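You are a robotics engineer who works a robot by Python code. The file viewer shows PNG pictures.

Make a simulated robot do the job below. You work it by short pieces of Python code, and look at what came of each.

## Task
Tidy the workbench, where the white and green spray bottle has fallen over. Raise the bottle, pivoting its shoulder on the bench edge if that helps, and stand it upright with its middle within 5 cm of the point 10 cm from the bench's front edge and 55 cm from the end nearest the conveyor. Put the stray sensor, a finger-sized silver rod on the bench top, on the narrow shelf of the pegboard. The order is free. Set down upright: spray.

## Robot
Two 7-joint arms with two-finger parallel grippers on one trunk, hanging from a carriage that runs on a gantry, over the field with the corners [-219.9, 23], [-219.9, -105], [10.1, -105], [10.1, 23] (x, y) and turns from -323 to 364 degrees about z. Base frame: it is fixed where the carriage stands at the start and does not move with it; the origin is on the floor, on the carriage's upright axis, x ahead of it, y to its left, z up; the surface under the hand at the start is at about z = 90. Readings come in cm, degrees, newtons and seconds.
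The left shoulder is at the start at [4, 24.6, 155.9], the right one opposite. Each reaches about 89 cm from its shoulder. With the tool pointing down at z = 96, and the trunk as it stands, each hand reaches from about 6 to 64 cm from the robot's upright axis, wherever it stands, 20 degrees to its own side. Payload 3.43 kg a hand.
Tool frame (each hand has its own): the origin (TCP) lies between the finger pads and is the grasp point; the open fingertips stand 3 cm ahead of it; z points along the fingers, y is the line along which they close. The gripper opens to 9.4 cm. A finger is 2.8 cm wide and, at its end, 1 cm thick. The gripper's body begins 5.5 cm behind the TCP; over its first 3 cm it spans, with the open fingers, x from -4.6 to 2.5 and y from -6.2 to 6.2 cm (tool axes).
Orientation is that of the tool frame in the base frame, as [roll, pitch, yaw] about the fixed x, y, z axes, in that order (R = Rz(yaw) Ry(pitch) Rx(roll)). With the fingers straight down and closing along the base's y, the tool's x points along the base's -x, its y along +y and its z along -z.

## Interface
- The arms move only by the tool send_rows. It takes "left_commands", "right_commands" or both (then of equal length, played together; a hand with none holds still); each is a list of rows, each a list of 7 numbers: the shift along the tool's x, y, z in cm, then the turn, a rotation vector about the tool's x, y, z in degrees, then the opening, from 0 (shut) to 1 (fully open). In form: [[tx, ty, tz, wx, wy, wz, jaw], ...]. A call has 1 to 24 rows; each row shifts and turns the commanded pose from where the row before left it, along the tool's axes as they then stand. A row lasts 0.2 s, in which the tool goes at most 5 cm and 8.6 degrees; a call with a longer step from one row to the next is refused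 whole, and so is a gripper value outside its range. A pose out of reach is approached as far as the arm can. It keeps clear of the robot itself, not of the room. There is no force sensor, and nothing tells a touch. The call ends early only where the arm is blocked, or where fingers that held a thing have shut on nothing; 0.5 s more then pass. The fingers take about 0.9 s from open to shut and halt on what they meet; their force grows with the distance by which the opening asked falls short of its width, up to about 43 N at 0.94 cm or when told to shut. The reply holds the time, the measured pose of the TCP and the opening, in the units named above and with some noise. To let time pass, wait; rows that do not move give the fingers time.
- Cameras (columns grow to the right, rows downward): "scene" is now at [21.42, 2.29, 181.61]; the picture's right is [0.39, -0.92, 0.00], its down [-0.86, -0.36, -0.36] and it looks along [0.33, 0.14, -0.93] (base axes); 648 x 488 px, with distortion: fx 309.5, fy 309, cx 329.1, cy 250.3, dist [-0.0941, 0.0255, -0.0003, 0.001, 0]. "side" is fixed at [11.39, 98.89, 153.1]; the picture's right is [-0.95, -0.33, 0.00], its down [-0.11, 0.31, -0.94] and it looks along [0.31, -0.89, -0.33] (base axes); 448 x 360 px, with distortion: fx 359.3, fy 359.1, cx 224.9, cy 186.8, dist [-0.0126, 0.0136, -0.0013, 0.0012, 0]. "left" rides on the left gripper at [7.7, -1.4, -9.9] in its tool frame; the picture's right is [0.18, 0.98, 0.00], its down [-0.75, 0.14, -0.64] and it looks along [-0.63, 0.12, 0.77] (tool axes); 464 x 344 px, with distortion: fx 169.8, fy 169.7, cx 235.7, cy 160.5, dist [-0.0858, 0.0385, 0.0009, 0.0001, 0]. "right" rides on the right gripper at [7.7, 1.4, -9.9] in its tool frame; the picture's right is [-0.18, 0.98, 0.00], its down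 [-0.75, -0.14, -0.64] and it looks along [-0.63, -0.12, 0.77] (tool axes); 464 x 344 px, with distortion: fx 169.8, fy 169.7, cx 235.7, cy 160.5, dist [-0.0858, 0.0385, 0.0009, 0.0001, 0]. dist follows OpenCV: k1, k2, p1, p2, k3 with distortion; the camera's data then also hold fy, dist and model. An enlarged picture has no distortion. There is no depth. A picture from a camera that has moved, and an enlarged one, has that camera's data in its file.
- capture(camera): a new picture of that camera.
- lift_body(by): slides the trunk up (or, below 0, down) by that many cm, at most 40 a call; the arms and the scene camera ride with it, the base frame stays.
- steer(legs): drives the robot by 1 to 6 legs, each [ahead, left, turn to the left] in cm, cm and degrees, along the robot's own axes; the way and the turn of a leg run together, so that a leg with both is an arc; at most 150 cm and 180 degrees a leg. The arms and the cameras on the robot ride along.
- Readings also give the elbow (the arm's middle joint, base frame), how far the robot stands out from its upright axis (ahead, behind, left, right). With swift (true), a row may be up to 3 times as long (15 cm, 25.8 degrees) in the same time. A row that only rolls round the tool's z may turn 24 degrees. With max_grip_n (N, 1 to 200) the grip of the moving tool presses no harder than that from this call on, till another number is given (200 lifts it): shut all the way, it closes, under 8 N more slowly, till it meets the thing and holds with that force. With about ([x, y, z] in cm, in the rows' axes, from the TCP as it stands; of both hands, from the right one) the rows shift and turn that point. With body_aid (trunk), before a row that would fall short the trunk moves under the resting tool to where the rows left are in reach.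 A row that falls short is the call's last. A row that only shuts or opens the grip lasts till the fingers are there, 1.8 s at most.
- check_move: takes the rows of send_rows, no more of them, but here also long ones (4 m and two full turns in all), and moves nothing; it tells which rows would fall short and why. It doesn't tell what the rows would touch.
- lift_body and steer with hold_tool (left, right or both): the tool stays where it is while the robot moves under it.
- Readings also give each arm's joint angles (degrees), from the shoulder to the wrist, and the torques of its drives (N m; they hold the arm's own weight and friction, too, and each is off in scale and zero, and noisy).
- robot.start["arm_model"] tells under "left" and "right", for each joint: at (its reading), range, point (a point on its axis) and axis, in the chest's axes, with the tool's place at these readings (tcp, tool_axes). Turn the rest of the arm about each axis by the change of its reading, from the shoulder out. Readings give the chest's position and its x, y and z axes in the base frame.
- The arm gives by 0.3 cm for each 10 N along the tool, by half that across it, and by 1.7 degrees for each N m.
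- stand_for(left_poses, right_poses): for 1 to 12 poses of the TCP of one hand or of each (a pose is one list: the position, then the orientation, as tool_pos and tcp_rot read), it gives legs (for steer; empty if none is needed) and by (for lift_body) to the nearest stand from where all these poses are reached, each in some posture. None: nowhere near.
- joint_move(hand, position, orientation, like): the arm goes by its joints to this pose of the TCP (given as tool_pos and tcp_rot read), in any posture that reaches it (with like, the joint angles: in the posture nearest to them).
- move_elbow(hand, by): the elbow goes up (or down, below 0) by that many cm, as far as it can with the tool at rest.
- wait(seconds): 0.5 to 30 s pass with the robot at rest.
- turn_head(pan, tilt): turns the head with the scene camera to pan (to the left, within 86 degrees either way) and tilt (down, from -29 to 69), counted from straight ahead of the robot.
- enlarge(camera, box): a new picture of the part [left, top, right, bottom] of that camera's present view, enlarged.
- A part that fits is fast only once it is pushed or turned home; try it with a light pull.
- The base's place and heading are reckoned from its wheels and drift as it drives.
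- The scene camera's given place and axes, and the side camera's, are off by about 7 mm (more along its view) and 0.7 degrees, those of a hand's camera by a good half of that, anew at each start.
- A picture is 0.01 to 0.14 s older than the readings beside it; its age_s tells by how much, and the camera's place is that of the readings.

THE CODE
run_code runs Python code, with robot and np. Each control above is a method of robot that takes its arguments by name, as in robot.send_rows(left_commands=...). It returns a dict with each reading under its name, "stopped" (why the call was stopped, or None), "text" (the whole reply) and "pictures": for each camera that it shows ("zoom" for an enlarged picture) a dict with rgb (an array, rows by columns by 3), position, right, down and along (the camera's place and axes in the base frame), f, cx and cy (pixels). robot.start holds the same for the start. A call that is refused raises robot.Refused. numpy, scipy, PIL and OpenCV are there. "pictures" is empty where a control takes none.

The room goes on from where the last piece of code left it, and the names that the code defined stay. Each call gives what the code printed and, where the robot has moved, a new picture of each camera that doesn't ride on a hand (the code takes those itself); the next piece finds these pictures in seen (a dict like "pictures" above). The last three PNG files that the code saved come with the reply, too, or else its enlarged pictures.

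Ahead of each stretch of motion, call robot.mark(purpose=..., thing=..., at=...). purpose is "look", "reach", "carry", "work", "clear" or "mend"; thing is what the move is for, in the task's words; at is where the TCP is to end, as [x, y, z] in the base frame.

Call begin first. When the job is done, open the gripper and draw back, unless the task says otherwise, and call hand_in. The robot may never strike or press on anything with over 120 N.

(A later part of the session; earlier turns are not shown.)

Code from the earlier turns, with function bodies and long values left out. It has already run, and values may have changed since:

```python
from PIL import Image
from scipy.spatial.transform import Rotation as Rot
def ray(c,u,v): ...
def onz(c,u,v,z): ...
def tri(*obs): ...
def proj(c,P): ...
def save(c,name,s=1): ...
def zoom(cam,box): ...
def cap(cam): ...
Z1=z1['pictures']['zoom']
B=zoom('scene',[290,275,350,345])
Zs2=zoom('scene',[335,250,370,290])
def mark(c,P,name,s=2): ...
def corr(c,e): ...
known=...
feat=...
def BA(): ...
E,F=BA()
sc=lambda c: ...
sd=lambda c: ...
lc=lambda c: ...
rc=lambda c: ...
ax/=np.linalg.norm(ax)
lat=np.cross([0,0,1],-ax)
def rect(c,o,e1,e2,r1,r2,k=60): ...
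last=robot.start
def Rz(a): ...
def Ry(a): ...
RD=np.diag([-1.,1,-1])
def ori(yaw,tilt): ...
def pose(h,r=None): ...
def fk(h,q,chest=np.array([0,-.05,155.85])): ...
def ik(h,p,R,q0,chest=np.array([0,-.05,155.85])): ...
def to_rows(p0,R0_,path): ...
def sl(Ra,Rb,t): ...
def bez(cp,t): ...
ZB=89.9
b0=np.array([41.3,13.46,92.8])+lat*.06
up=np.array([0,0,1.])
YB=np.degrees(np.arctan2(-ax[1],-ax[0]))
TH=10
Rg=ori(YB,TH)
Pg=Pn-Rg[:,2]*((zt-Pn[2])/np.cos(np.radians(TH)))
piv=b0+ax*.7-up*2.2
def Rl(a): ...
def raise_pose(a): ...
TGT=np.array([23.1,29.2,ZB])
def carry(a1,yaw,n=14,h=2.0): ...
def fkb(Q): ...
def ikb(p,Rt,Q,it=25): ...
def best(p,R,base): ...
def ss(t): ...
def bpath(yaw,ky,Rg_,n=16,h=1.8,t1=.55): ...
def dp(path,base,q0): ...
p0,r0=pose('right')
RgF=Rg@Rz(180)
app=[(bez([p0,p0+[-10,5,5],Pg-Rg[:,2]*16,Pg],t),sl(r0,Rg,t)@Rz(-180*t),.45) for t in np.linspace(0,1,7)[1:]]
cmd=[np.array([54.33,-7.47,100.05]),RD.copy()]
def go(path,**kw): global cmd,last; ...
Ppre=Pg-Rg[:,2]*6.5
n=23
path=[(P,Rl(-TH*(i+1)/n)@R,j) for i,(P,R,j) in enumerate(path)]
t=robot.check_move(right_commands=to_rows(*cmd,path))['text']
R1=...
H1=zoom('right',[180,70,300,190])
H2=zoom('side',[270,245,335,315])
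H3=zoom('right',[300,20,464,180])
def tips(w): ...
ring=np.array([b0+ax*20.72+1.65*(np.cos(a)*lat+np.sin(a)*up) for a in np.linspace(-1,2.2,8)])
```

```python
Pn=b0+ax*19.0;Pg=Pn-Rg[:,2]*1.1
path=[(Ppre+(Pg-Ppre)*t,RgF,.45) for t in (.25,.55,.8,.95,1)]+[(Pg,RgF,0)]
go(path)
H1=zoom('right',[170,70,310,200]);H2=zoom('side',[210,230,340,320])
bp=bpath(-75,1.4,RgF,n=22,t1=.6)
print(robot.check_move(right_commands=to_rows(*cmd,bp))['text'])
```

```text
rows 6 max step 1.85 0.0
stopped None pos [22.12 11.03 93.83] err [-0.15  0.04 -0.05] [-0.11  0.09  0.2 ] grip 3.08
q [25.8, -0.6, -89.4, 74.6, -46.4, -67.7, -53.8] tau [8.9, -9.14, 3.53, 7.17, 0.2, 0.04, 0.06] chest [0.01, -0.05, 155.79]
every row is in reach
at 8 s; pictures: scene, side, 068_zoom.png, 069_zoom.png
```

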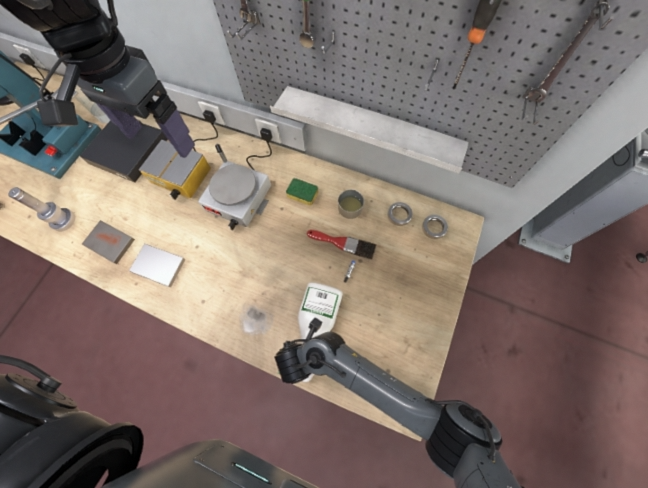

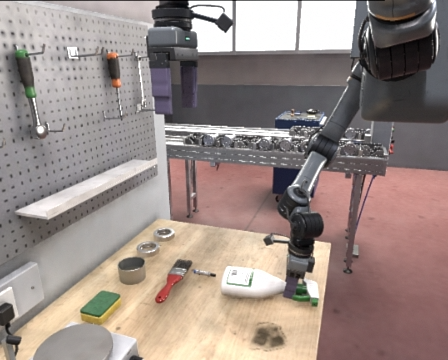

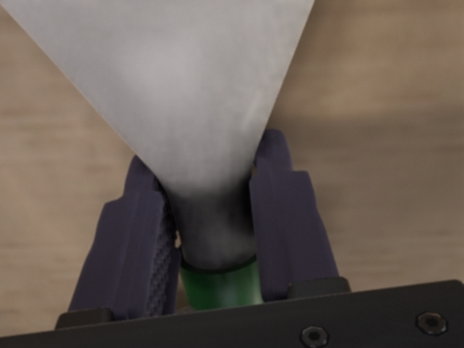

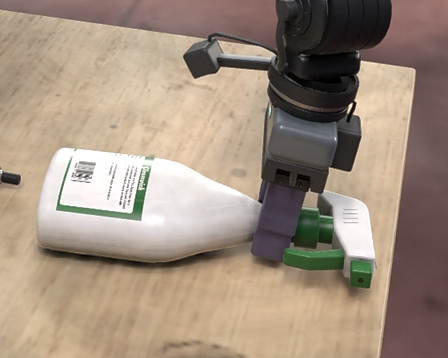

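```python
G0=cap('right');G0z=zoom('right',[120,0,360,180])
YW=-78
def ph1(t): 
    Rb=Rz(-60*(1-(1-t)**1.25))@Rl(70*t);return piv+Rb@(Pg-piv),Rb@RgF,0
ts=np.array([.03,.09,.17,.26,.35,.44,.53,.62,.71,.8,.88,.95,1])
path=[ph1(t) for t in ts]
def ph2(n=12,h=1.8):
    R1_=Rz(-60)@Rl(70);Rf=Rz(YW)@Rl(90);p1=TGT+Rf@(piv-b0)+up*h;out=[]
    for t in np.linspace(0,1,n+1)[1:]:
        Rb=sl(R1_,Rf,1-(1-t)**2);pv=piv+(p1-piv)*np.array([ss(t),ss(t),min(1,t*4)])
        out.append((pv+Rb@(Pg-piv),Rb@RgF,0))
    return out
t=robot.check_move(right_commands=to_rows(*cmd,path+ph2(10)))['text'];print(t)
a=np.array(to_rows(*cmd,path));print(np.linalg.norm(a[:,3:6],axis=1).round(1))
if np.linalg.norm(a[:,3:6],axis=1).max()>8.5:
    ts=np.cumsum([.4,.7]+[1]*11+[.8,.5]);ts/=ts[-1];path=[ph1(t_) for t_ in ts]
if 'every row' in t:
    robot.mark(purpose='carry',thing='spray bottle',at=[23.2,28.1,109.1])
    go(path)
    G1z=zoom('right',[120,0,360,180]);H2=zoom('side',[170,190,330,330])
    Image.fromarray(np.hstack([G0z['rgb'],G1z['rgb']]).astype(np.uint8)).save('a.png');save(H2,'b.png',2)
```

```text
every row is in reach
[3.1 6.1 8.1 8.9 8.8 8.7 8.5 8.3 8.1 7.9 6.8 5.7 3.8]
rows 15 max step 2.4 7.53
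stopped None pos [ 38.59  15.96 109.38] err [-0.03 -0.03  0.28] [0.67 0.27 0.07] grip 3.07
q [55.0, -8.9, -82.1, 33.0, -70.0, 31.9, -4.8] tau [17.99, -3.04, 3.74, 2.77, 0.04, 0.17, 0.12] chest [-0.0, -0.03, 155.77]
at 12 s; pictures: scene, side, a.png, b.png
```

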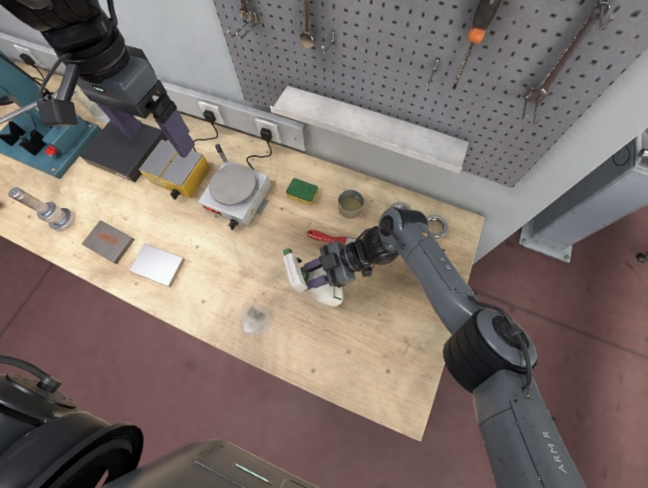

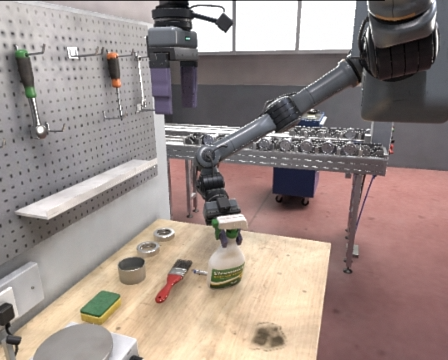

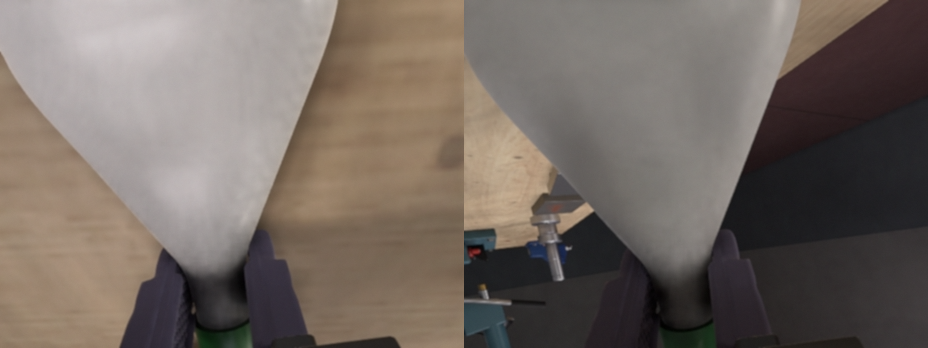

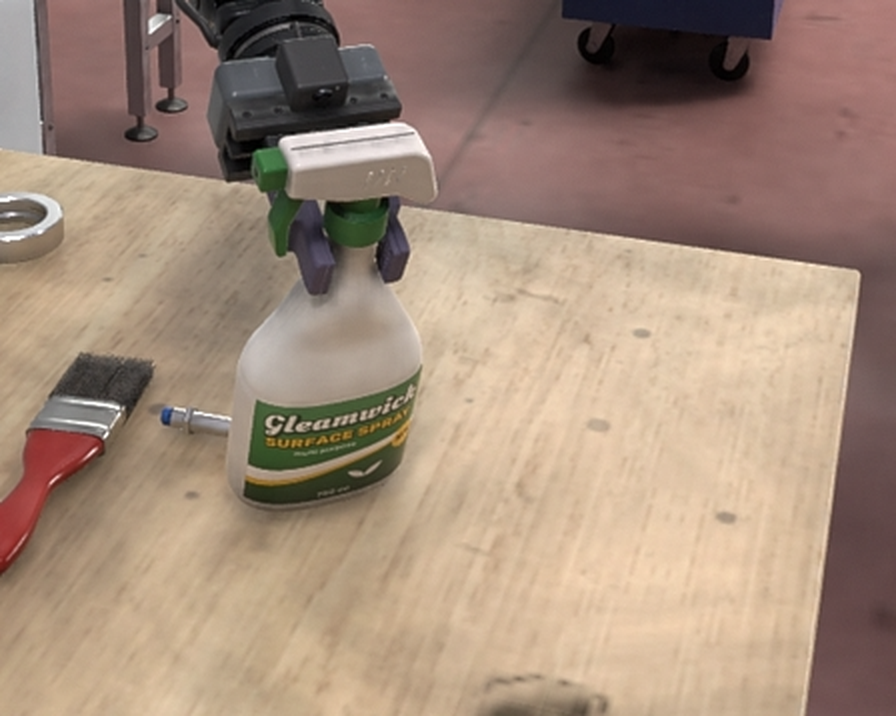

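```python
path=ph2(13,h=2.0)
t=robot.check_move(right_commands=to_rows(*cmd,path))['text'];print(t)
if 'every row' in t:
    go(path)
    G2z=zoom('right',[120,0,360,180]);H2=zoom('side',[210,235,340,355]);H3=zoom('scene',[190,270,310,360])
    Image.fromarray(np.hstack([G0z['rgb'],G2z['rgb']]).astype(np.uint8)).save('a.png')
    def model():
        p,R=pose('right');Rb=R@RgF.T
        pts=[b0+ax*s+a*np.sign(np.cos(t))*abs(np.cos(t))**.6*lat+b*np.sign(np.sin(t))*abs(np.sin(t))**.6*up for s,a,b in [(0,5.2,2.9),(10.4,5.2,2.9)] for t in np.linspace(0,2*np.pi,25)]
        pts+=[b0+ax*20.72+1.65*(np.cos(a)*lat+np.sin(a)*up) for a in np.linspace(0,6.28,13)]
        pts+=[b0+ax*26.8+lat*l for l in (-2,0,2,4.2)]
        return (np.array(pts)-Pg)@Rb.T+p
    mark(sd(H2),model(),'b.png');mark(sc(H3),model(),'c.png')
```

```text
every row is in reach
rows 13 max step 2.49 3.97
stopped None pos [ 23.24  28.12 110.99] err [-0.22 -0.06 -0.1 ] [-0.36  0.12  0.09] grip 3.07
q [21.7, -3.8, -64.9, 66.2, -47.9, 10.2, 4.6] tau [12.58, -15.16, 4.1, 11.69, 0.26, 3.0, 0.06] chest [-0.01, -0.07, 155.76]
at 15 s; pictures: scene, side, a.png, b.png, c.png
```

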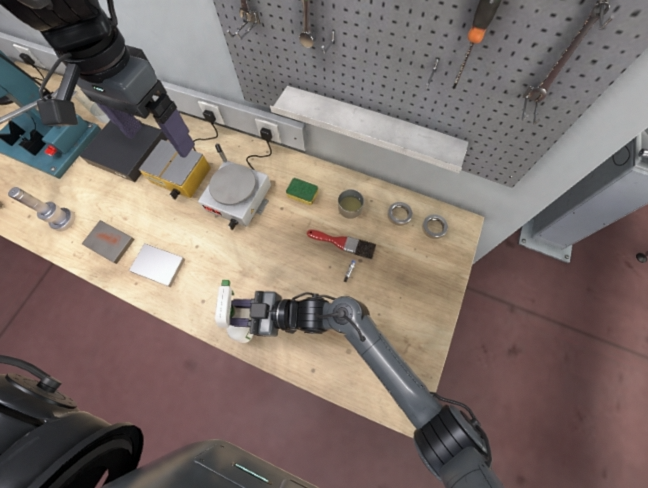

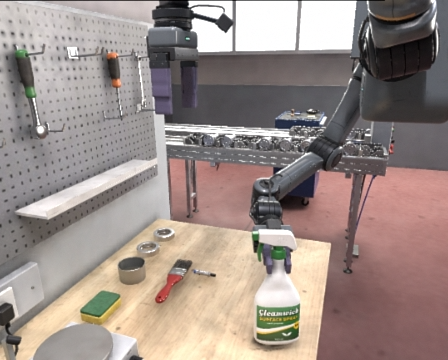

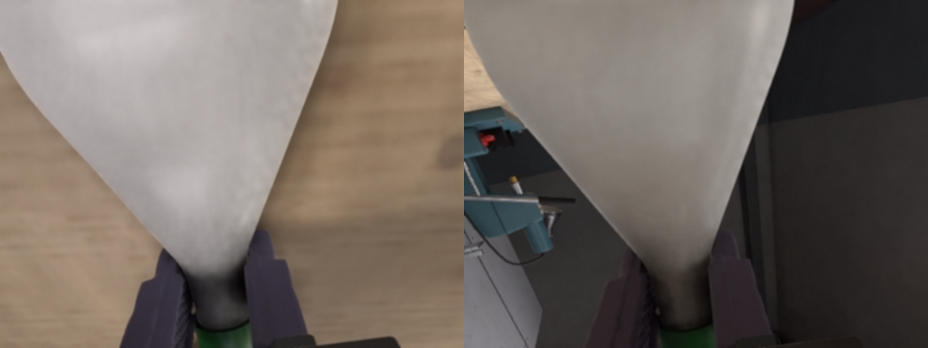

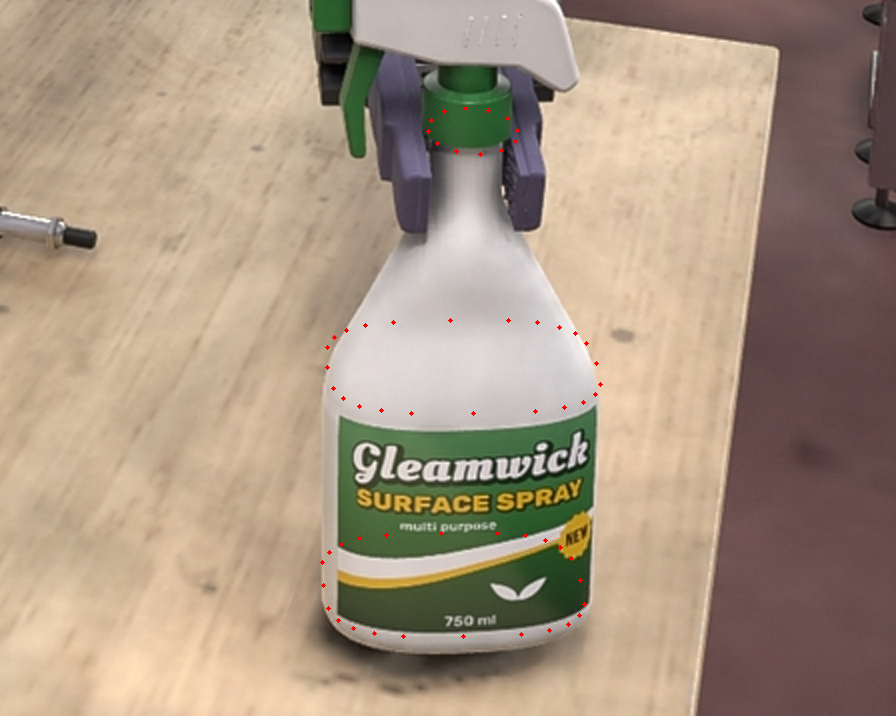

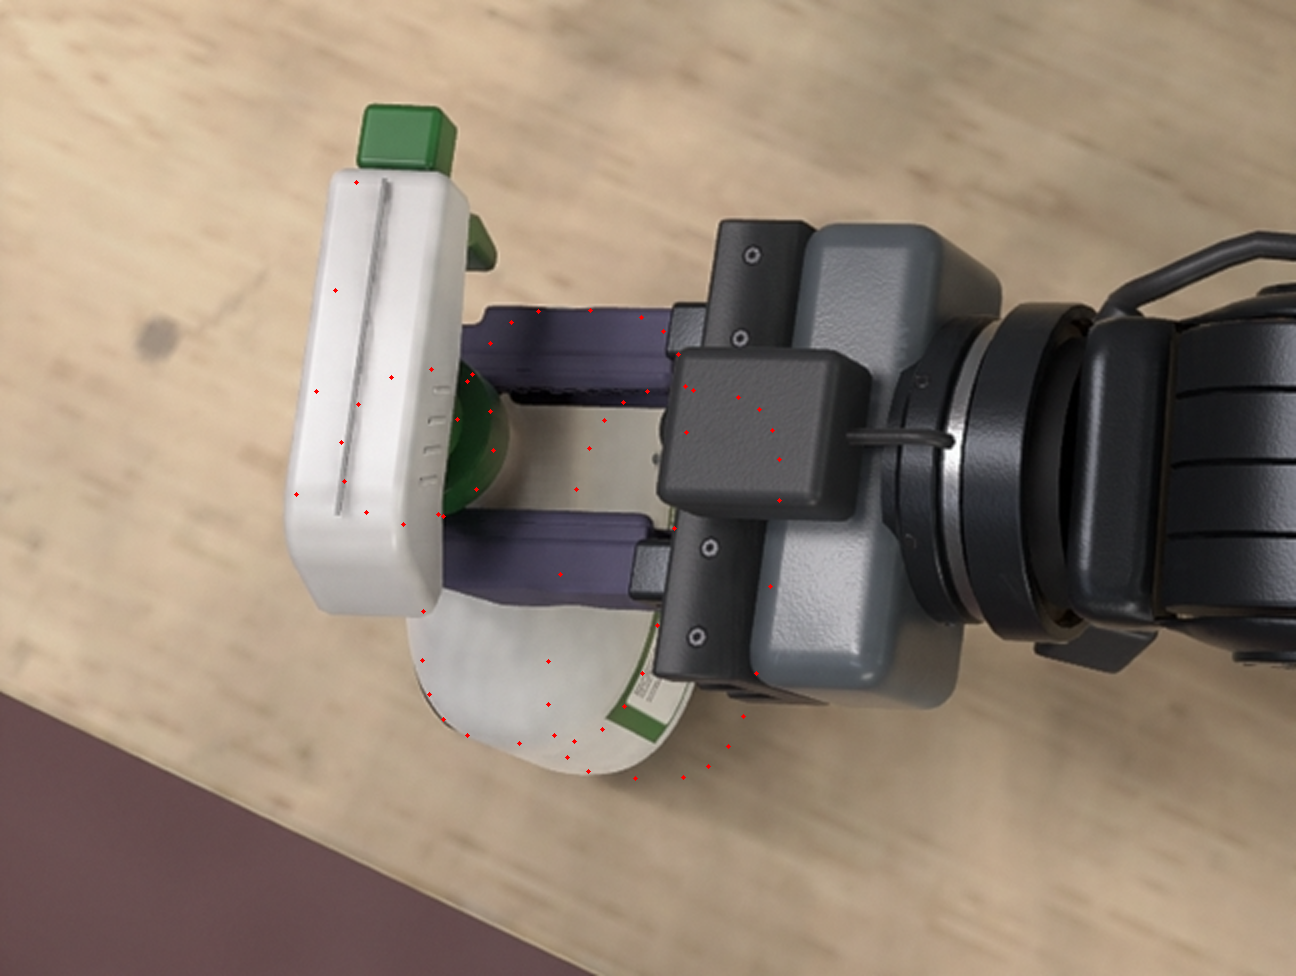

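```python
lab3=F['lab3'];lab4=onz(sc(B),409,302,94.97)
print('lab4',lab4,[( (x-b0)@ax,(x-b0)@lat,(x-b0)@up) for x in (F['lab1'],F['lab2'],lab3,lab4,F['groove'])])
p,R=pose('right');Rb=R@RgF.T
H4=zoom('side',[245,215,315,285])
for d in (0,-2,-3,-4,-5):
    c=Pn-ax*1.3
    X=((np.array([lab3,lab4,b0+ax*26.8+lat*4.2,b0+ax*26.75-lat*2.35,F['groove']])-c)@Rl(-d).T+c-Pg)@Rb.T+p
    print(d,(proj(sc(H3),X)*2+.5).round().tolist(), 'base',((b0-c)@Rl(-d).T+c-Pg)@Rb.T+p)
```

```text
lab4 [33.33102982  7.87562379 94.97      ] [(np.float64(1.6098553098769683), np.float64(4.483686857701888), np.float64(1.8765158114560165)), (np.float64(8.577149706065683), np.float64(4.4918950294898154), np.float64(1.8250056726460713)), (np.float64(1.6772240331036978), np.float64(-4.577785550002909), np.float64(2.2214652977744436)), (np.float64(8.636401306096252), np.float64(-4.543560609095163), np.float64(2.1700000000000017)), (np.float64(25.105702652054262), np.float64(-0.5579705296792375), np.float64(1.0355699465041823))]
0 [[705.0, 753.0], [634.0, 727.0], [356.0, 182.0], [293.0, 513.0], [391.0, 438.0]] base [22.83542876 29.0199844  91.79378048]
-2 [[685.0, 752.0], [622.0, 726.0], [372.0, 183.0], [309.0, 514.0], [405.0, 439.0]] base [22.62742338 29.6016819  91.80135624]
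-3 [[675.0, 752.0], [616.0, 726.0], [379.0, 184.0], [318.0, 515.0], [412.0, 440.0]] base [22.52351666 29.89235973 91.81322885]
-4 [[664.0, 751.0], [609.0, 726.0], [387.0, 184.0], [326.0, 515.0], [418.0, 441.0]] base [22.41971611 30.18280555 91.83048702]
-5 [[654.0, 751.0], [603.0, 725.0], [395.0, 185.0], [334.0, 516.0], [425.0, 441.0]] base [22.31605336 30.47293087 91.85312548]
at 15 s; pictures: 085_zoom.png
```

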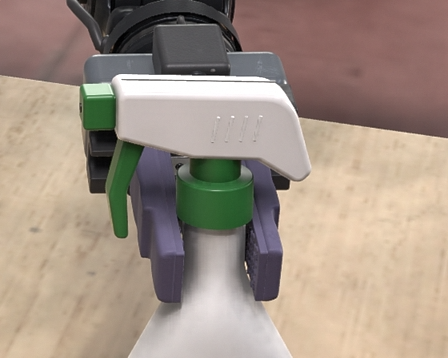

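```python
c=Pn-ax*1.3
Rh=Rz(YW)@Rl(85.6)
cW=TGT+up*17.7
Pf=cW+Rh@(Pg-c);Rf=Rh@RgF
print(cmd[0],Pf)
P0_,R0_=cmd
path=[(P0_+(Pf-P0_)*a,sl(R0_,Rf,b),0) for a,b in [(.2,.35),(.45,.75),(.65,1),(.8,1),(.92,1),(1,1)]]
go(path)
H2=zoom('side',[210,225,340,360]);H3=zoom('scene',[190,270,310,360])
```

```text
[ 23.46313237  28.17938797 111.091013  ] [ 23.42371743  28.29016676 109.16972745]
rows 6 max step 0.48 1.76
stopped None pos [ 23.26  28.36 109.42] err [-0.16  0.07  0.25] [0.49 0.12 0.12] grip 3.07
q [22.2, -4.4, -66.2, 64.9, -47.0, 7.6, 4.3] tau [10.2, -8.64, 2.61, 5.98, 0.76, 0.26, 0.04] chest [-0.0, -0.05, 155.78]
at 17 s; pictures: scene, side, 087_zoom.png, 088_zoom.png
```

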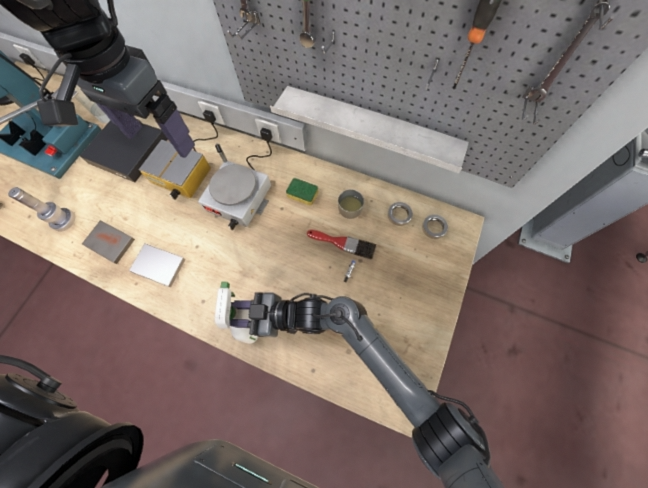

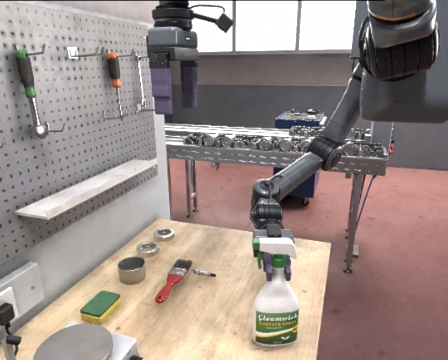

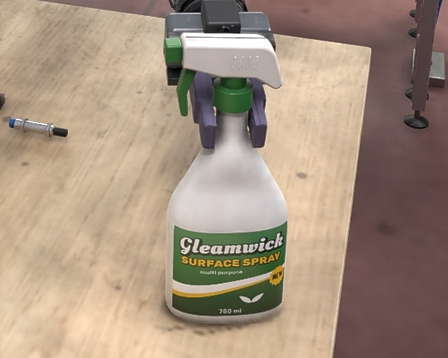

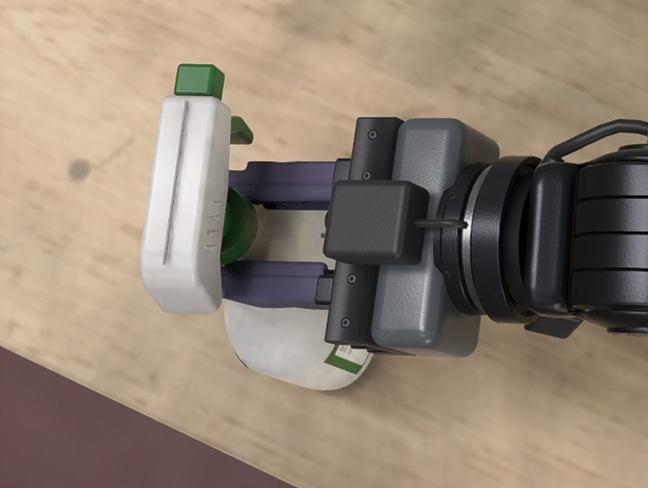

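```python
Rb=Rz(YW+2)@Rl(90)
for n,X,u,v in [('lab3',lab3,356,374),('lab4',lab4,325,361),('ridge1',b0+ax*26.8+lat*4.2,187,102),('ridge2',b0+ax*26.75-lat*2.35,164.5,264)]:
    o=Rb@(X-b0);print(n,(onz(sc(H3),u,v,90.05+o[2])-o).round(2))
Zs3=zoom('scene',[335,250,370,290])
Image.fromarray(np.hstack([Zs2['rgb'],Zs3['rgb']]).astype(np.uint8)).save('a.png')
Rs=ori(0,35);Ps=np.array([48.35,8.87,93.25]);Psp=Ps+np.array([-2.0,0,5.0])
P0_,R0_=cmd;zt_=R0_[:,2]
rel=[(P0_,R0_,.44),(P0_-zt_*1.2,R0_,.44),(P0_-zt_*3.2,R0_,.44),(P0_-zt_*5.7,R0_,.44)]
Pa=rel[-1][0]
toS=[(bez([Pa,Pa-zt_*9,Psp+[-5,0,8],Psp],t),ori((180+YB+YW)*(1-t),75.6+(35-75.6)*t),.44) for t in np.linspace(0,1,16)[1:]]
print(np.abs(ori(180+YB+YW,75.6)-R0_).max(),robot.check_move(right_commands=to_rows(*cmd,rel+toS))['text'])
```

```text
lab3 [22.88 29.53 90.05]
lab4 [22.95 29.4  90.05]
ridge1 [22.85 29.27 90.05]
ridge2 [22.88 29.2  90.05]
1.1303000406684964e-16 every row is in reach
at 17 s; pictures: scene, side, a.png
```

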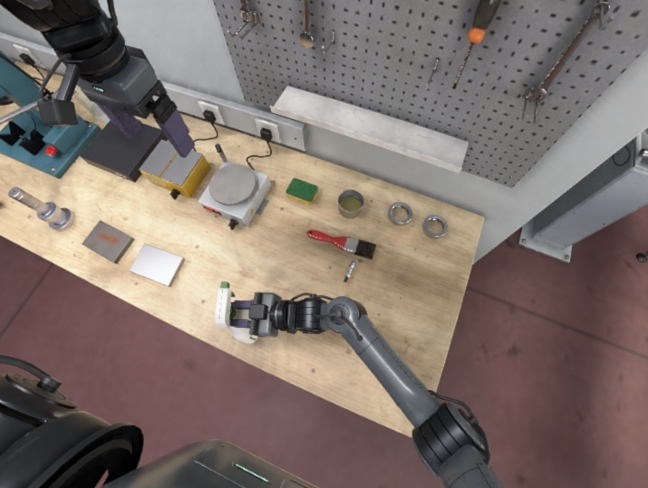

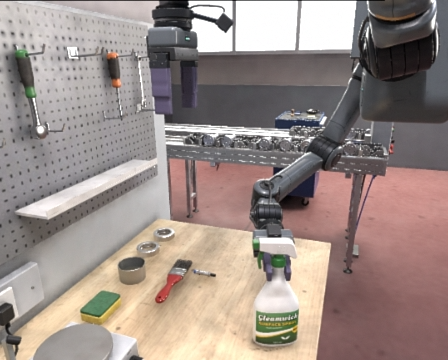

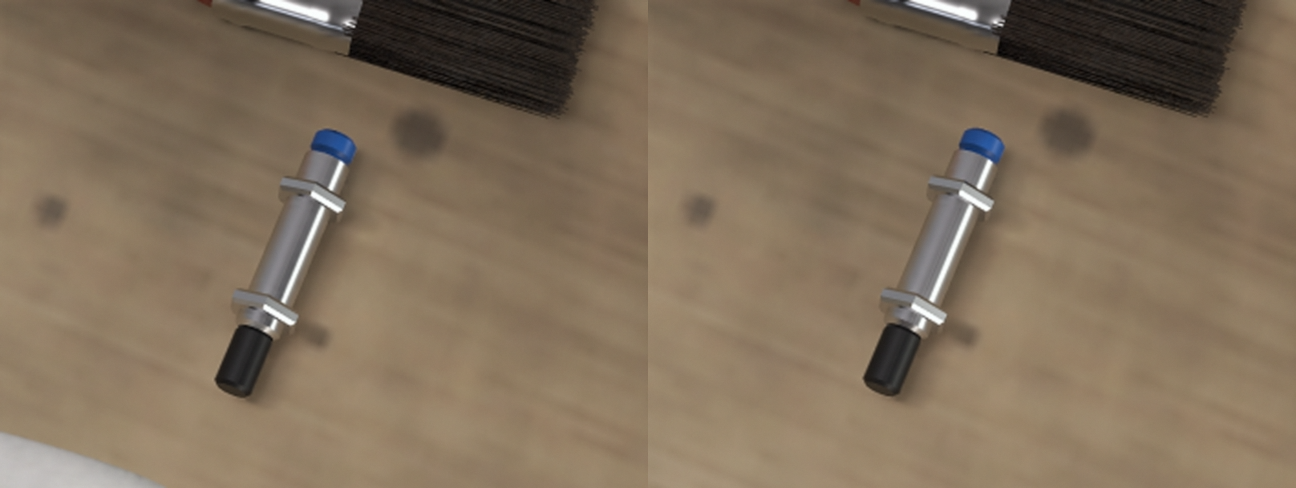

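```python
Rsh=ori(25,35);Psh=np.array([77.2,0.5,126.2])
tosh=[(bez([Ps,Ps+[0,0,22],Psh+[-20,0,5],Psh],t),ori(25*t,35),0) for t in np.linspace(0,1,4)[1:]]
t=robot.check_move(right_commands=to_rows(*cmd,rel+toS+[(Ps,Rs,.44)]+tosh+[(Psh-up*2.4,Rsh,0)]))['text'];print(t)
if 'every row' in t:
    robot.mark(purpose='clear',thing='spray bottle',at=Pa.round(1).tolist())
    go(rel)
    if not last['stopped']:
        robot.mark(purpose='reach',thing='sensor',at=Ps.round(1).tolist())
        go(toS)
    R2=cap('right');H1=zoom('right',[160,40,300,180]);H2=zoom('side',[175,230,245,290])
    Image.fromarray(rect(rc(H1),np.array([0,0,90.75]),np.array([1.,0,0]),np.array([0,1.,0]),(43,57),(4,14))).save('a.png')
    mark(sd(H2),np.vstack([tips(4.14),F['nut1'],F['nut2']]),'b.png');save(H1,'c.png',2)
```

```text
every row is in reach
rows 4 max step 2.5 0.0
stopped None pos [ 25.25  23.2  110.43] err [-0.02  0.11 -0.16] [-0.07 -0.1   0.32] grip 4.19
q [22.2, 3.5, -63.1, 74.1, -50.8, 7.2, 7.2] tau [11.59, -7.94, 3.2, 7.7, 0.19, 1.23, 0.02] chest [0.01, -0.04, 155.76]
rows 15 max step 2.22 7.79
stopped None pos [46.15  8.83 98.21] err [-0.2  -0.04 -0.04] [-0.16 -0.2   0.38] grip 4.19
q [15.9, -8.0, -63.2, 61.3, 36.5, -53.6, 30.4] tau [10.66, -10.59, 0.82, 7.76, 0.41, 0.75, 0.06] chest [-0.0, -0.06, 155.74]
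at 22 s; pictures: scene, side, a.png, b.png, c.png
```

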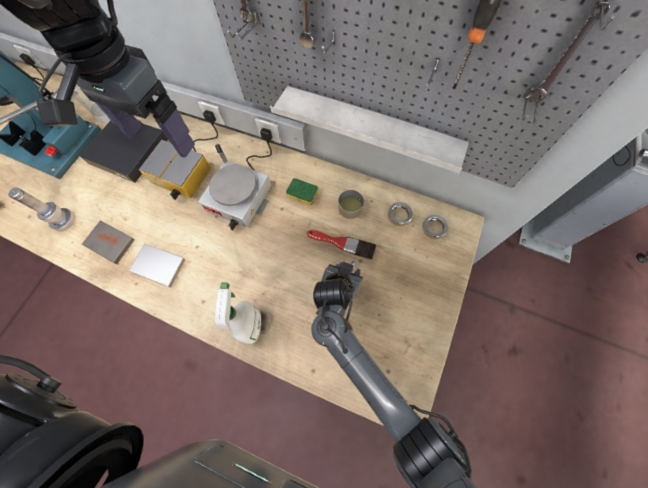

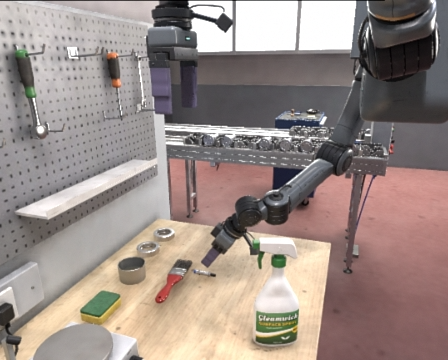

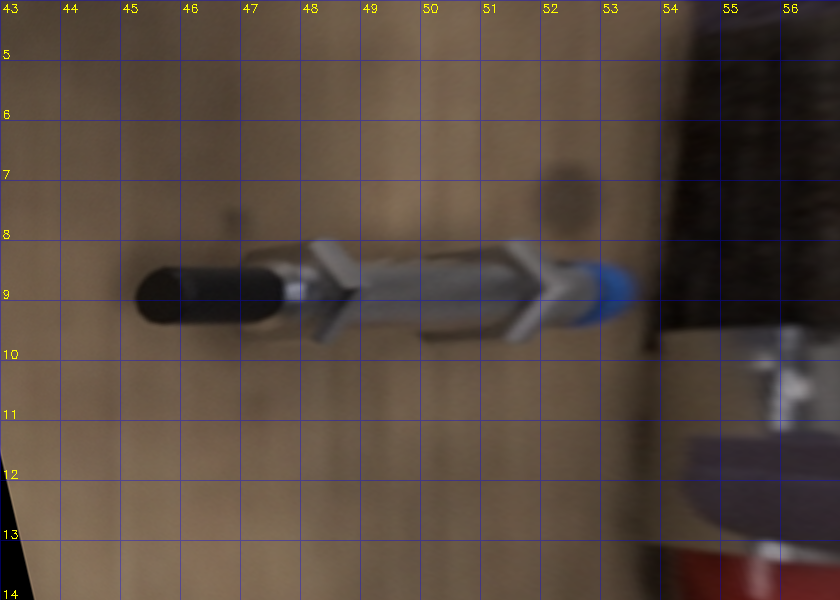

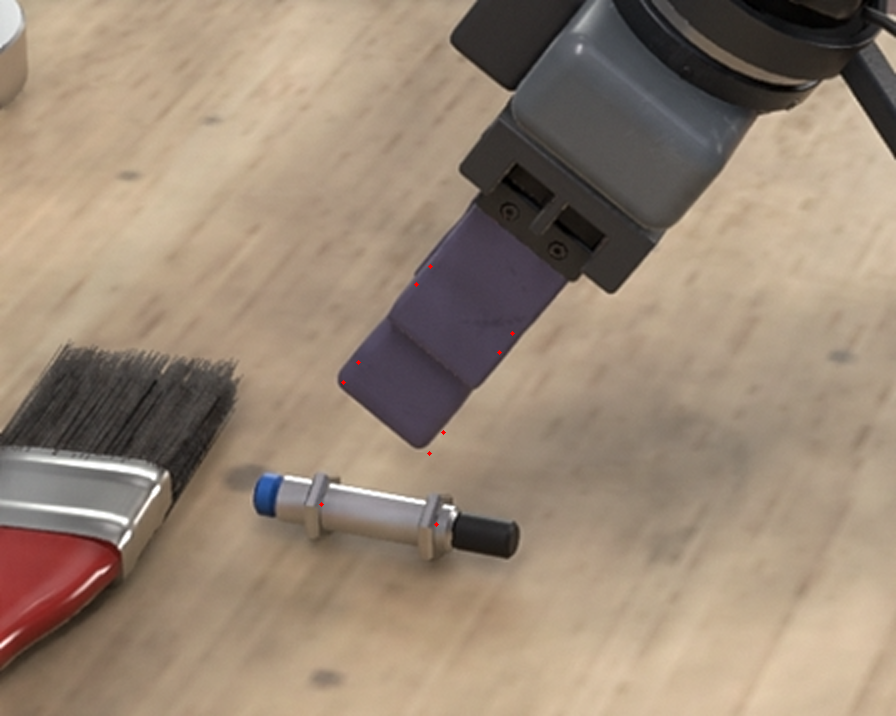

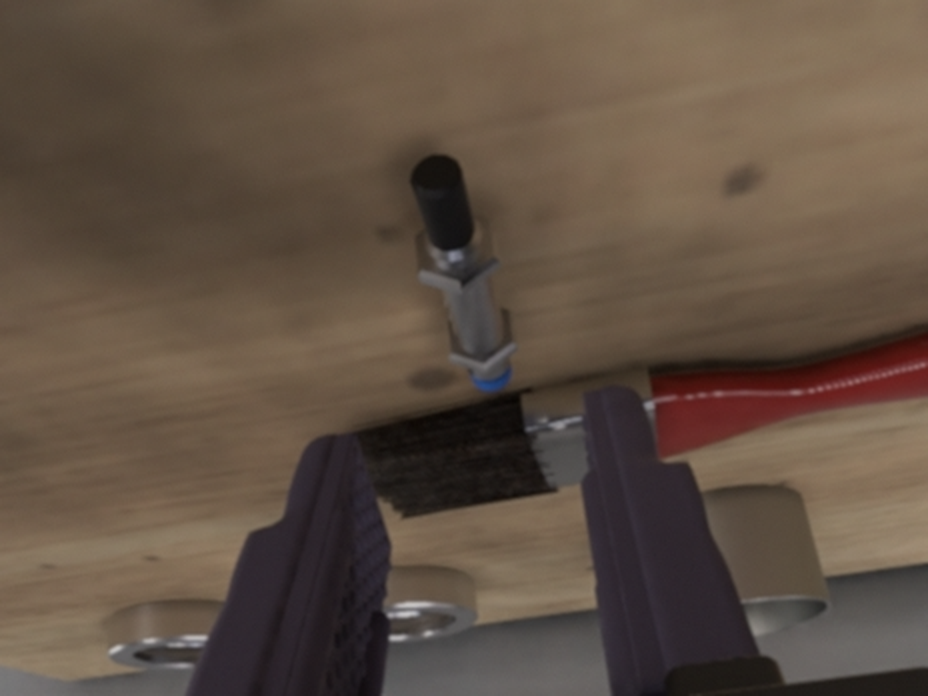

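```python
h=lambda u:u/2-.25
feat['knot'].append(('right',H1,h(433),h(379),2));feat['knot2'].append(('right',H1,h(742),h(180),2));feat['knot3'].append(('right',H1,h(388),h(233),2));feat['black'].append(('right',H1,h(436),h(174),3))
feat['knot4']=[('scene',Z1,380,334,1),('right',R1,h(647),h(125),1)]
feat['knot5']=[('scene',Z1,499,396,1),('right',R1,h(867),h(127),1)]
feat['knot2'].append(('side',H2,h(326),h(678),1.5));feat['knot'].append(('side',H2,h(250),h(477),2))
tp=tips(4.14);known+=[('side',H2,h(336),h(382),tp[1],2),('side',H2,h(423),h(452),tp[0],2)]
E,F=BA()
```

```text
cost 12.63941840427314 198 bench z 89.9045815851913 max 1.40362193498021
scene [-0.44 -0.01  0.24 -0.14 -0.64  0.08]
side [-0.03  0.23 -0.04  0.17  0.1   0.28]
left [-0.1  -0.1   0.47  0.2   0.09 -0.21]
right [ 0.18  0.17 -0.67 -0.05  0.31 -0.01]
knot [53.91  7.1  89.91]
knot2 [48.32 15.01 89.91]
knot3 [47.89  7.54 89.91]
blue [52.45  8.96 90.76]
nut1 [50.98  8.91 90.81]
nut2 [47.71  8.9  90.86]
black [45.54  8.96 90.82]
hole [56.24 25.03 91.2 ]
lab1 [39.04 17.76 94.7 ]
lab2 [32.13 16.85 94.66]
lab3 [40.17  8.78 95.07]
bar [38.24 13.22 95.69]
groove [16.42  9.66 93.89]
corner [ 84.74 -25.82  89.9 ]
sh1 [ 82.66  42.18 120.58]
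sh2 [ 73.08  42.1  122.09]
sh3 [ 83.14  -8.27 120.41]
sh4 [ 73.31  -8.28 121.93]
knot4 [27.2   0.33 89.9 ]
knot5 [ 26.46 -11.81  89.9 ]
at 22 s; pictures: none, as the robot has not moved
```

```python
Ps=np.array([48.38,8.92,93.35]);P0_=cmd[0]
go([(P0_+(Ps-P0_)*t,Rs,j) for t,j in [(.3,.4),(.6,.35),(.82,.35),(.95,.35),(1,.35)]]+[(Ps,Rs,0)],max_grip_n=20)
H1=zoom('right',[170,60,300,180]);H2=zoom('side',[175,240,235,290])
```

```text
rows 6 max step 1.59 0.0
stopped None pos [48.28  8.9  93.37] err [-0.1  -0.02  0.02] [-0.08 -0.3  -0.16] grip 1.19
q [24.2, -9.8, -70.6, 44.6, 20.7, -48.2, 54.5] tau [11.83, -9.52, 0.99, 6.21, 0.51, 0.48, 0.11] chest [0.01, -0.06, 155.79]
at 26 s; pictures: scene, side, 101_zoom.png, 102_zoom.png
```

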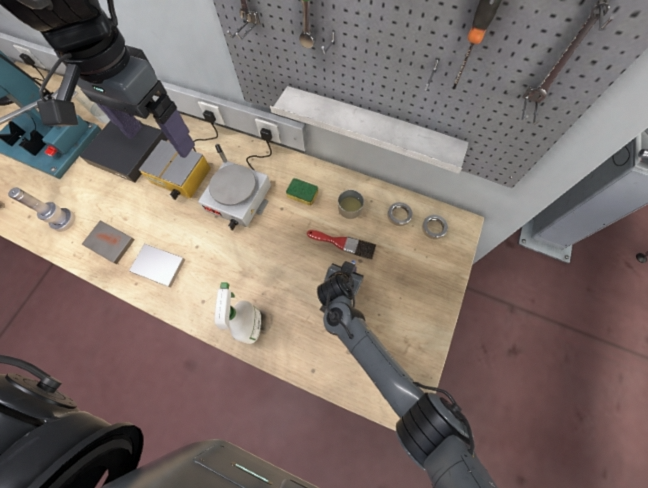

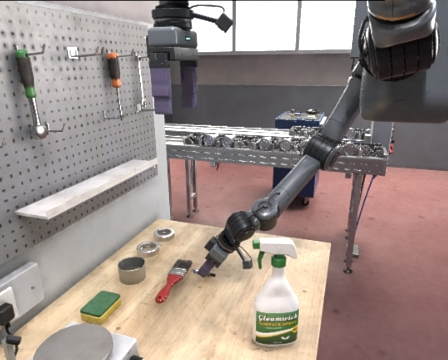

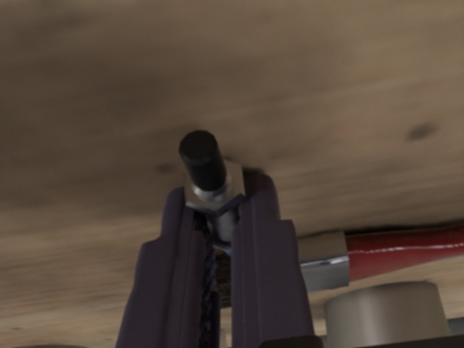

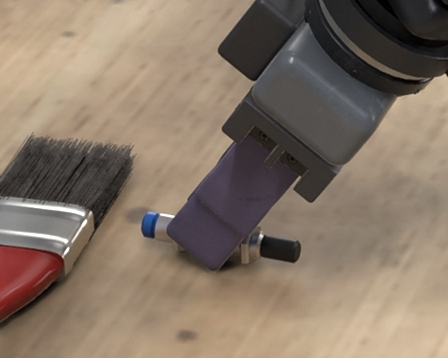

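```python
Gs0=H1
Psh=np.array([77.4,1.0,126.3])
cp=[Ps,Ps+[0,0,22],Psh+[-20,-2,5],Psh]
tt=np.linspace(0,1,400);PP=np.array([bez(cp,t) for t in tt]);L=np.r_[0,np.cumsum(np.linalg.norm(np.diff(PP,axis=0),axis=1))]
w=np.cumsum([.3,.6,.85]+[1]*11+[.85,.65,.45,.25]);w/=w[-1]
path=[(bez(cp,np.interp(x*L[-1],L,tt)),ori(25*ss(x/.9),35),0) for x in w]
t=robot.check_move(right_commands=to_rows(*cmd,path+[(Psh-up*2.5,Rsh,0)]))['text'];print(t)
if 'every row' in t:
    robot.mark(purpose='carry',thing='sensor',at=[77.4,1.0,123.9])
    go(path)
    H1=zoom('right',[170,60,300,180]);H2=zoom('side',[95,100,185,190]);H3=zoom('scene',[395,100,475,180]);R3=cap('right')
    Image.fromarray(np.hstack([Gs0['rgb'],H1['rgb']]).astype(np.uint8)).save('a.png');mark(sd(H2),tips(1.19),'b.png');save(R3,'c.png',2)
```

```text
every row is in reach
rows 18 max step 3.56 2.77
stopped None pos [ 77.44   1.19 126.36] err [0.04 0.19 0.06] [0.15 0.07 0.11] grip 1.13
q [58.7, -14.2, -10.1, 35.9, -11.7, -60.2, 4.8] tau [24.31, -3.92, -0.55, 9.63, 0.11, 0.71, 0.12] chest [-0.0, -0.05, 155.78]
at 30 s; pictures: scene, side, a.png, b.png, c.png
```

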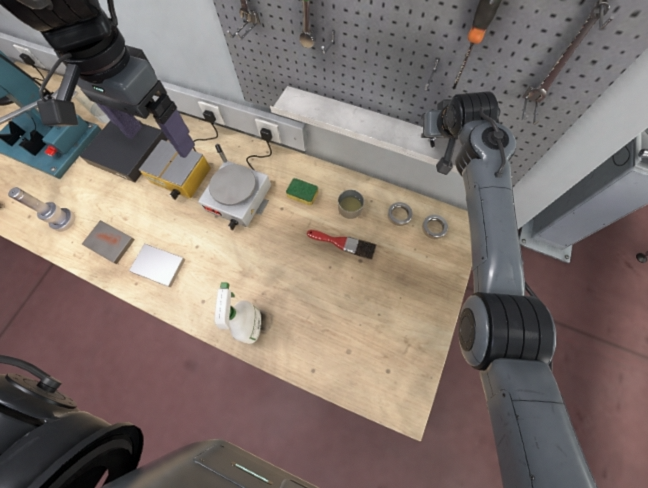

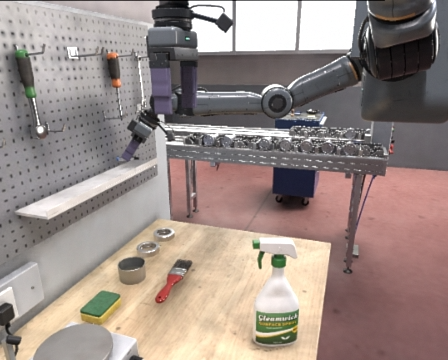

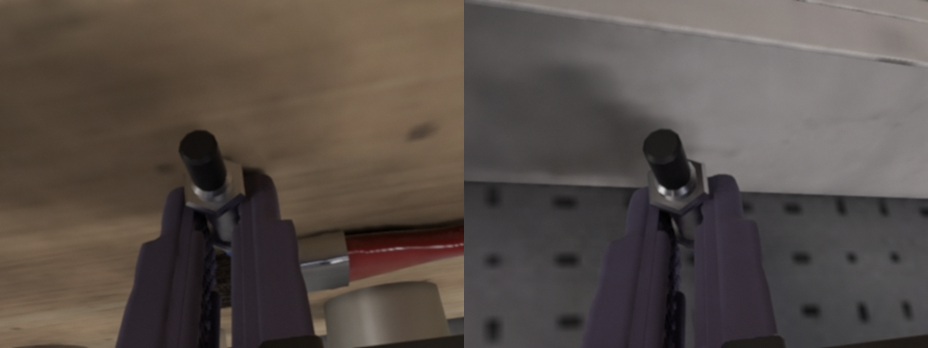

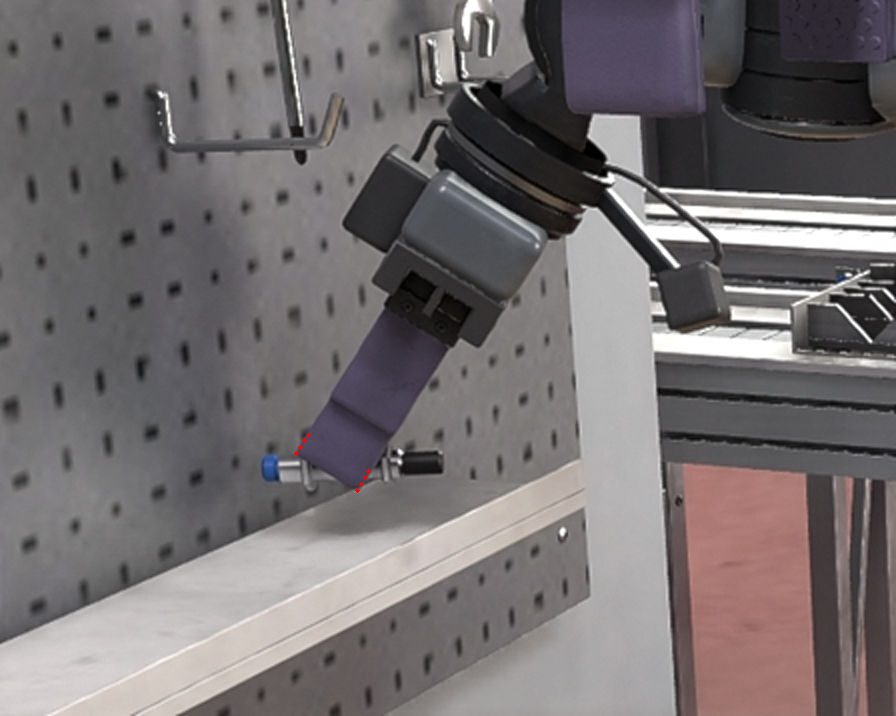

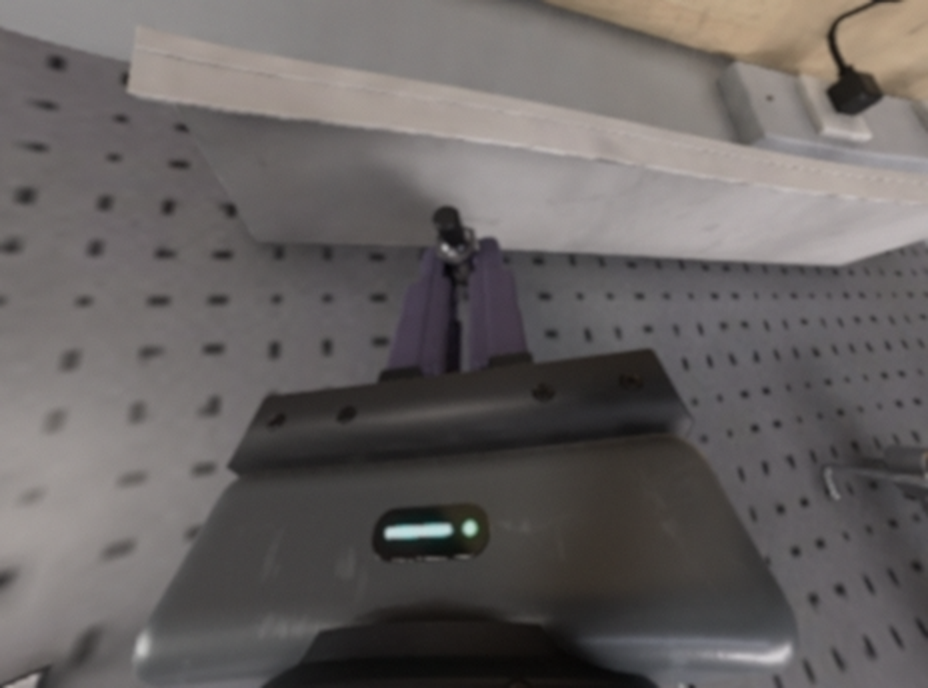

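```python
feat['sh3'].append(('right',R3,h(255),h(241),1));feat['sh4'].append(('right',R3,h(127),h(92),1));feat['sh1'].append(('right',R3,h(838),h(266),1))
tp=tips(1.19);known+=[('side',H2,h(295),h(455),tp[1],1.5),('side',H2,h(357),h(491),tp[0],1.5)]
E,F=BA()
def onx(c,u,v,x):
    o,d=ray(c,u,v);return (o+d*(x-o[0])/d[0]).round(2)
print('back edge',onx(rc(H1),10,181,83.05),onx(rc(H1),450,198,82.95))
print('lip top',onx(rc(H1),100,13,73.25),onx(rc(H1),400,58,73.25))
```

```text
cost 13.074425605295978 208 bench z 89.92455151990502 max 1.4570991331
scene [-0.45 -0.01  0.24 -0.14 -0.64  0.09]
side [-0.04  0.27 -0.07  0.19  0.11  0.3 ]
left [-0.1  -0.1   0.47  0.19  0.08 -0.2 ]
right [ 0.14  0.18 -0.67 -0.08  0.44 -0.  ]
knot [53.91  7.1  89.93]
knot2 [48.32 15.01 89.93]
knot3 [47.89  7.54 89.93]
blue [52.45  8.96 90.77]
nut1 [50.98  8.91 90.83]
nut2 [47.71  8.9  90.87]
black [45.55  8.95 90.83]
hole [56.25 25.03 91.21]
lab1 [39.04 17.76 94.7 ]
lab2 [32.14 16.86 94.65]
lab3 [40.17  8.78 95.08]
bar [38.24 13.22 95.69]
groove [16.43  9.67 93.88]
corner [ 84.73 -25.82  89.92]
sh1 [ 82.74  42.14 120.55]
sh2 [ 73.09  42.1  122.1 ]
sh3 [ 83.12  -8.29 120.42]
sh4 [ 73.31  -8.26 121.94]
knot4 [27.2   0.33 89.92]
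knot5 [ 26.47 -11.82  89.92]
back edge [ 83.05  -5.28 120.52] [ 82.95  15.3  120.5 ]
lip top [ 73.25  -2.31 122.03] [ 73.25   4.94 122.04]
at 30 s; pictures: none, as the robot has not moved
```

```python
P0_=cmd[0];Pd=np.array([77.35,1.0,123.8])
go([(P0_+(Pd-P0_)*t,Rsh,0) for t in (.3,.6,.82,.94,1)])
H1=zoom('right',[170,60,300,180]);H2=zoom('side',[100,135,165,190])
```

```text
rows 5 max step 0.75 0.0
stopped None pos [ 77.42   1.28 124.13] err [0.07 0.28 0.33] [ 0.24 -0.33  0.06] grip 1.13
q [58.3, -14.1, -10.8, 33.0, -10.9, -56.6, 4.3] tau [20.72, -3.44, -0.61, 6.47, 0.26, 0.4, 0.06] chest [0.03, -0.05, 155.8]
at 31 s; pictures: scene, side, 112_zoom.png, 113_zoom.png
```

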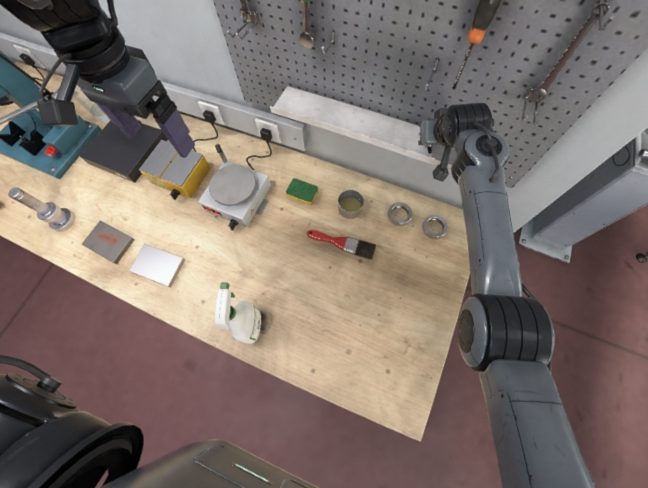

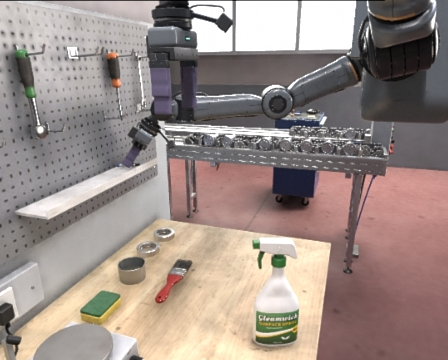

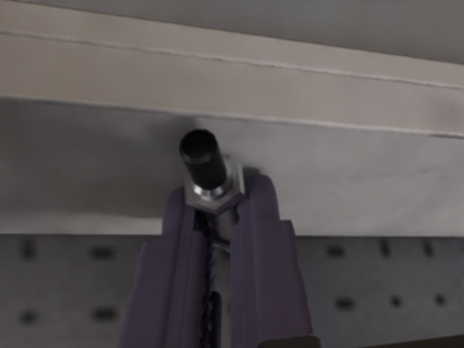

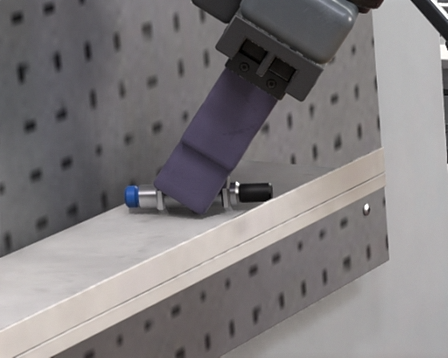

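```python
Pe=np.array([60.,-7.,128.])
robot.mark(purpose='clear',thing='sensor',at=Pe.tolist())
go([(Pd,Rsh,.36)])
H1=zoom('right',[170,60,300,180]);H2=zoom('side',[100,135,165,190])
```

```text
rows 1 max step 0.0 0.0
stopped None pos [ 77.3    1.43 124.03] err [-0.05  0.43  0.23] [ 0.23 -0.11  0.22] grip 3.29
q [58.6, -14.3, -10.9, 32.4, -10.9, -56.7, 4.3] tau [20.8, 0.86, 0.41, 6.61, 0.96, 0.21, 0.06] chest [0.01, -0.01, 155.78]
at 32 s; pictures: scene, side, 116_zoom.png, 117_zoom.png
```

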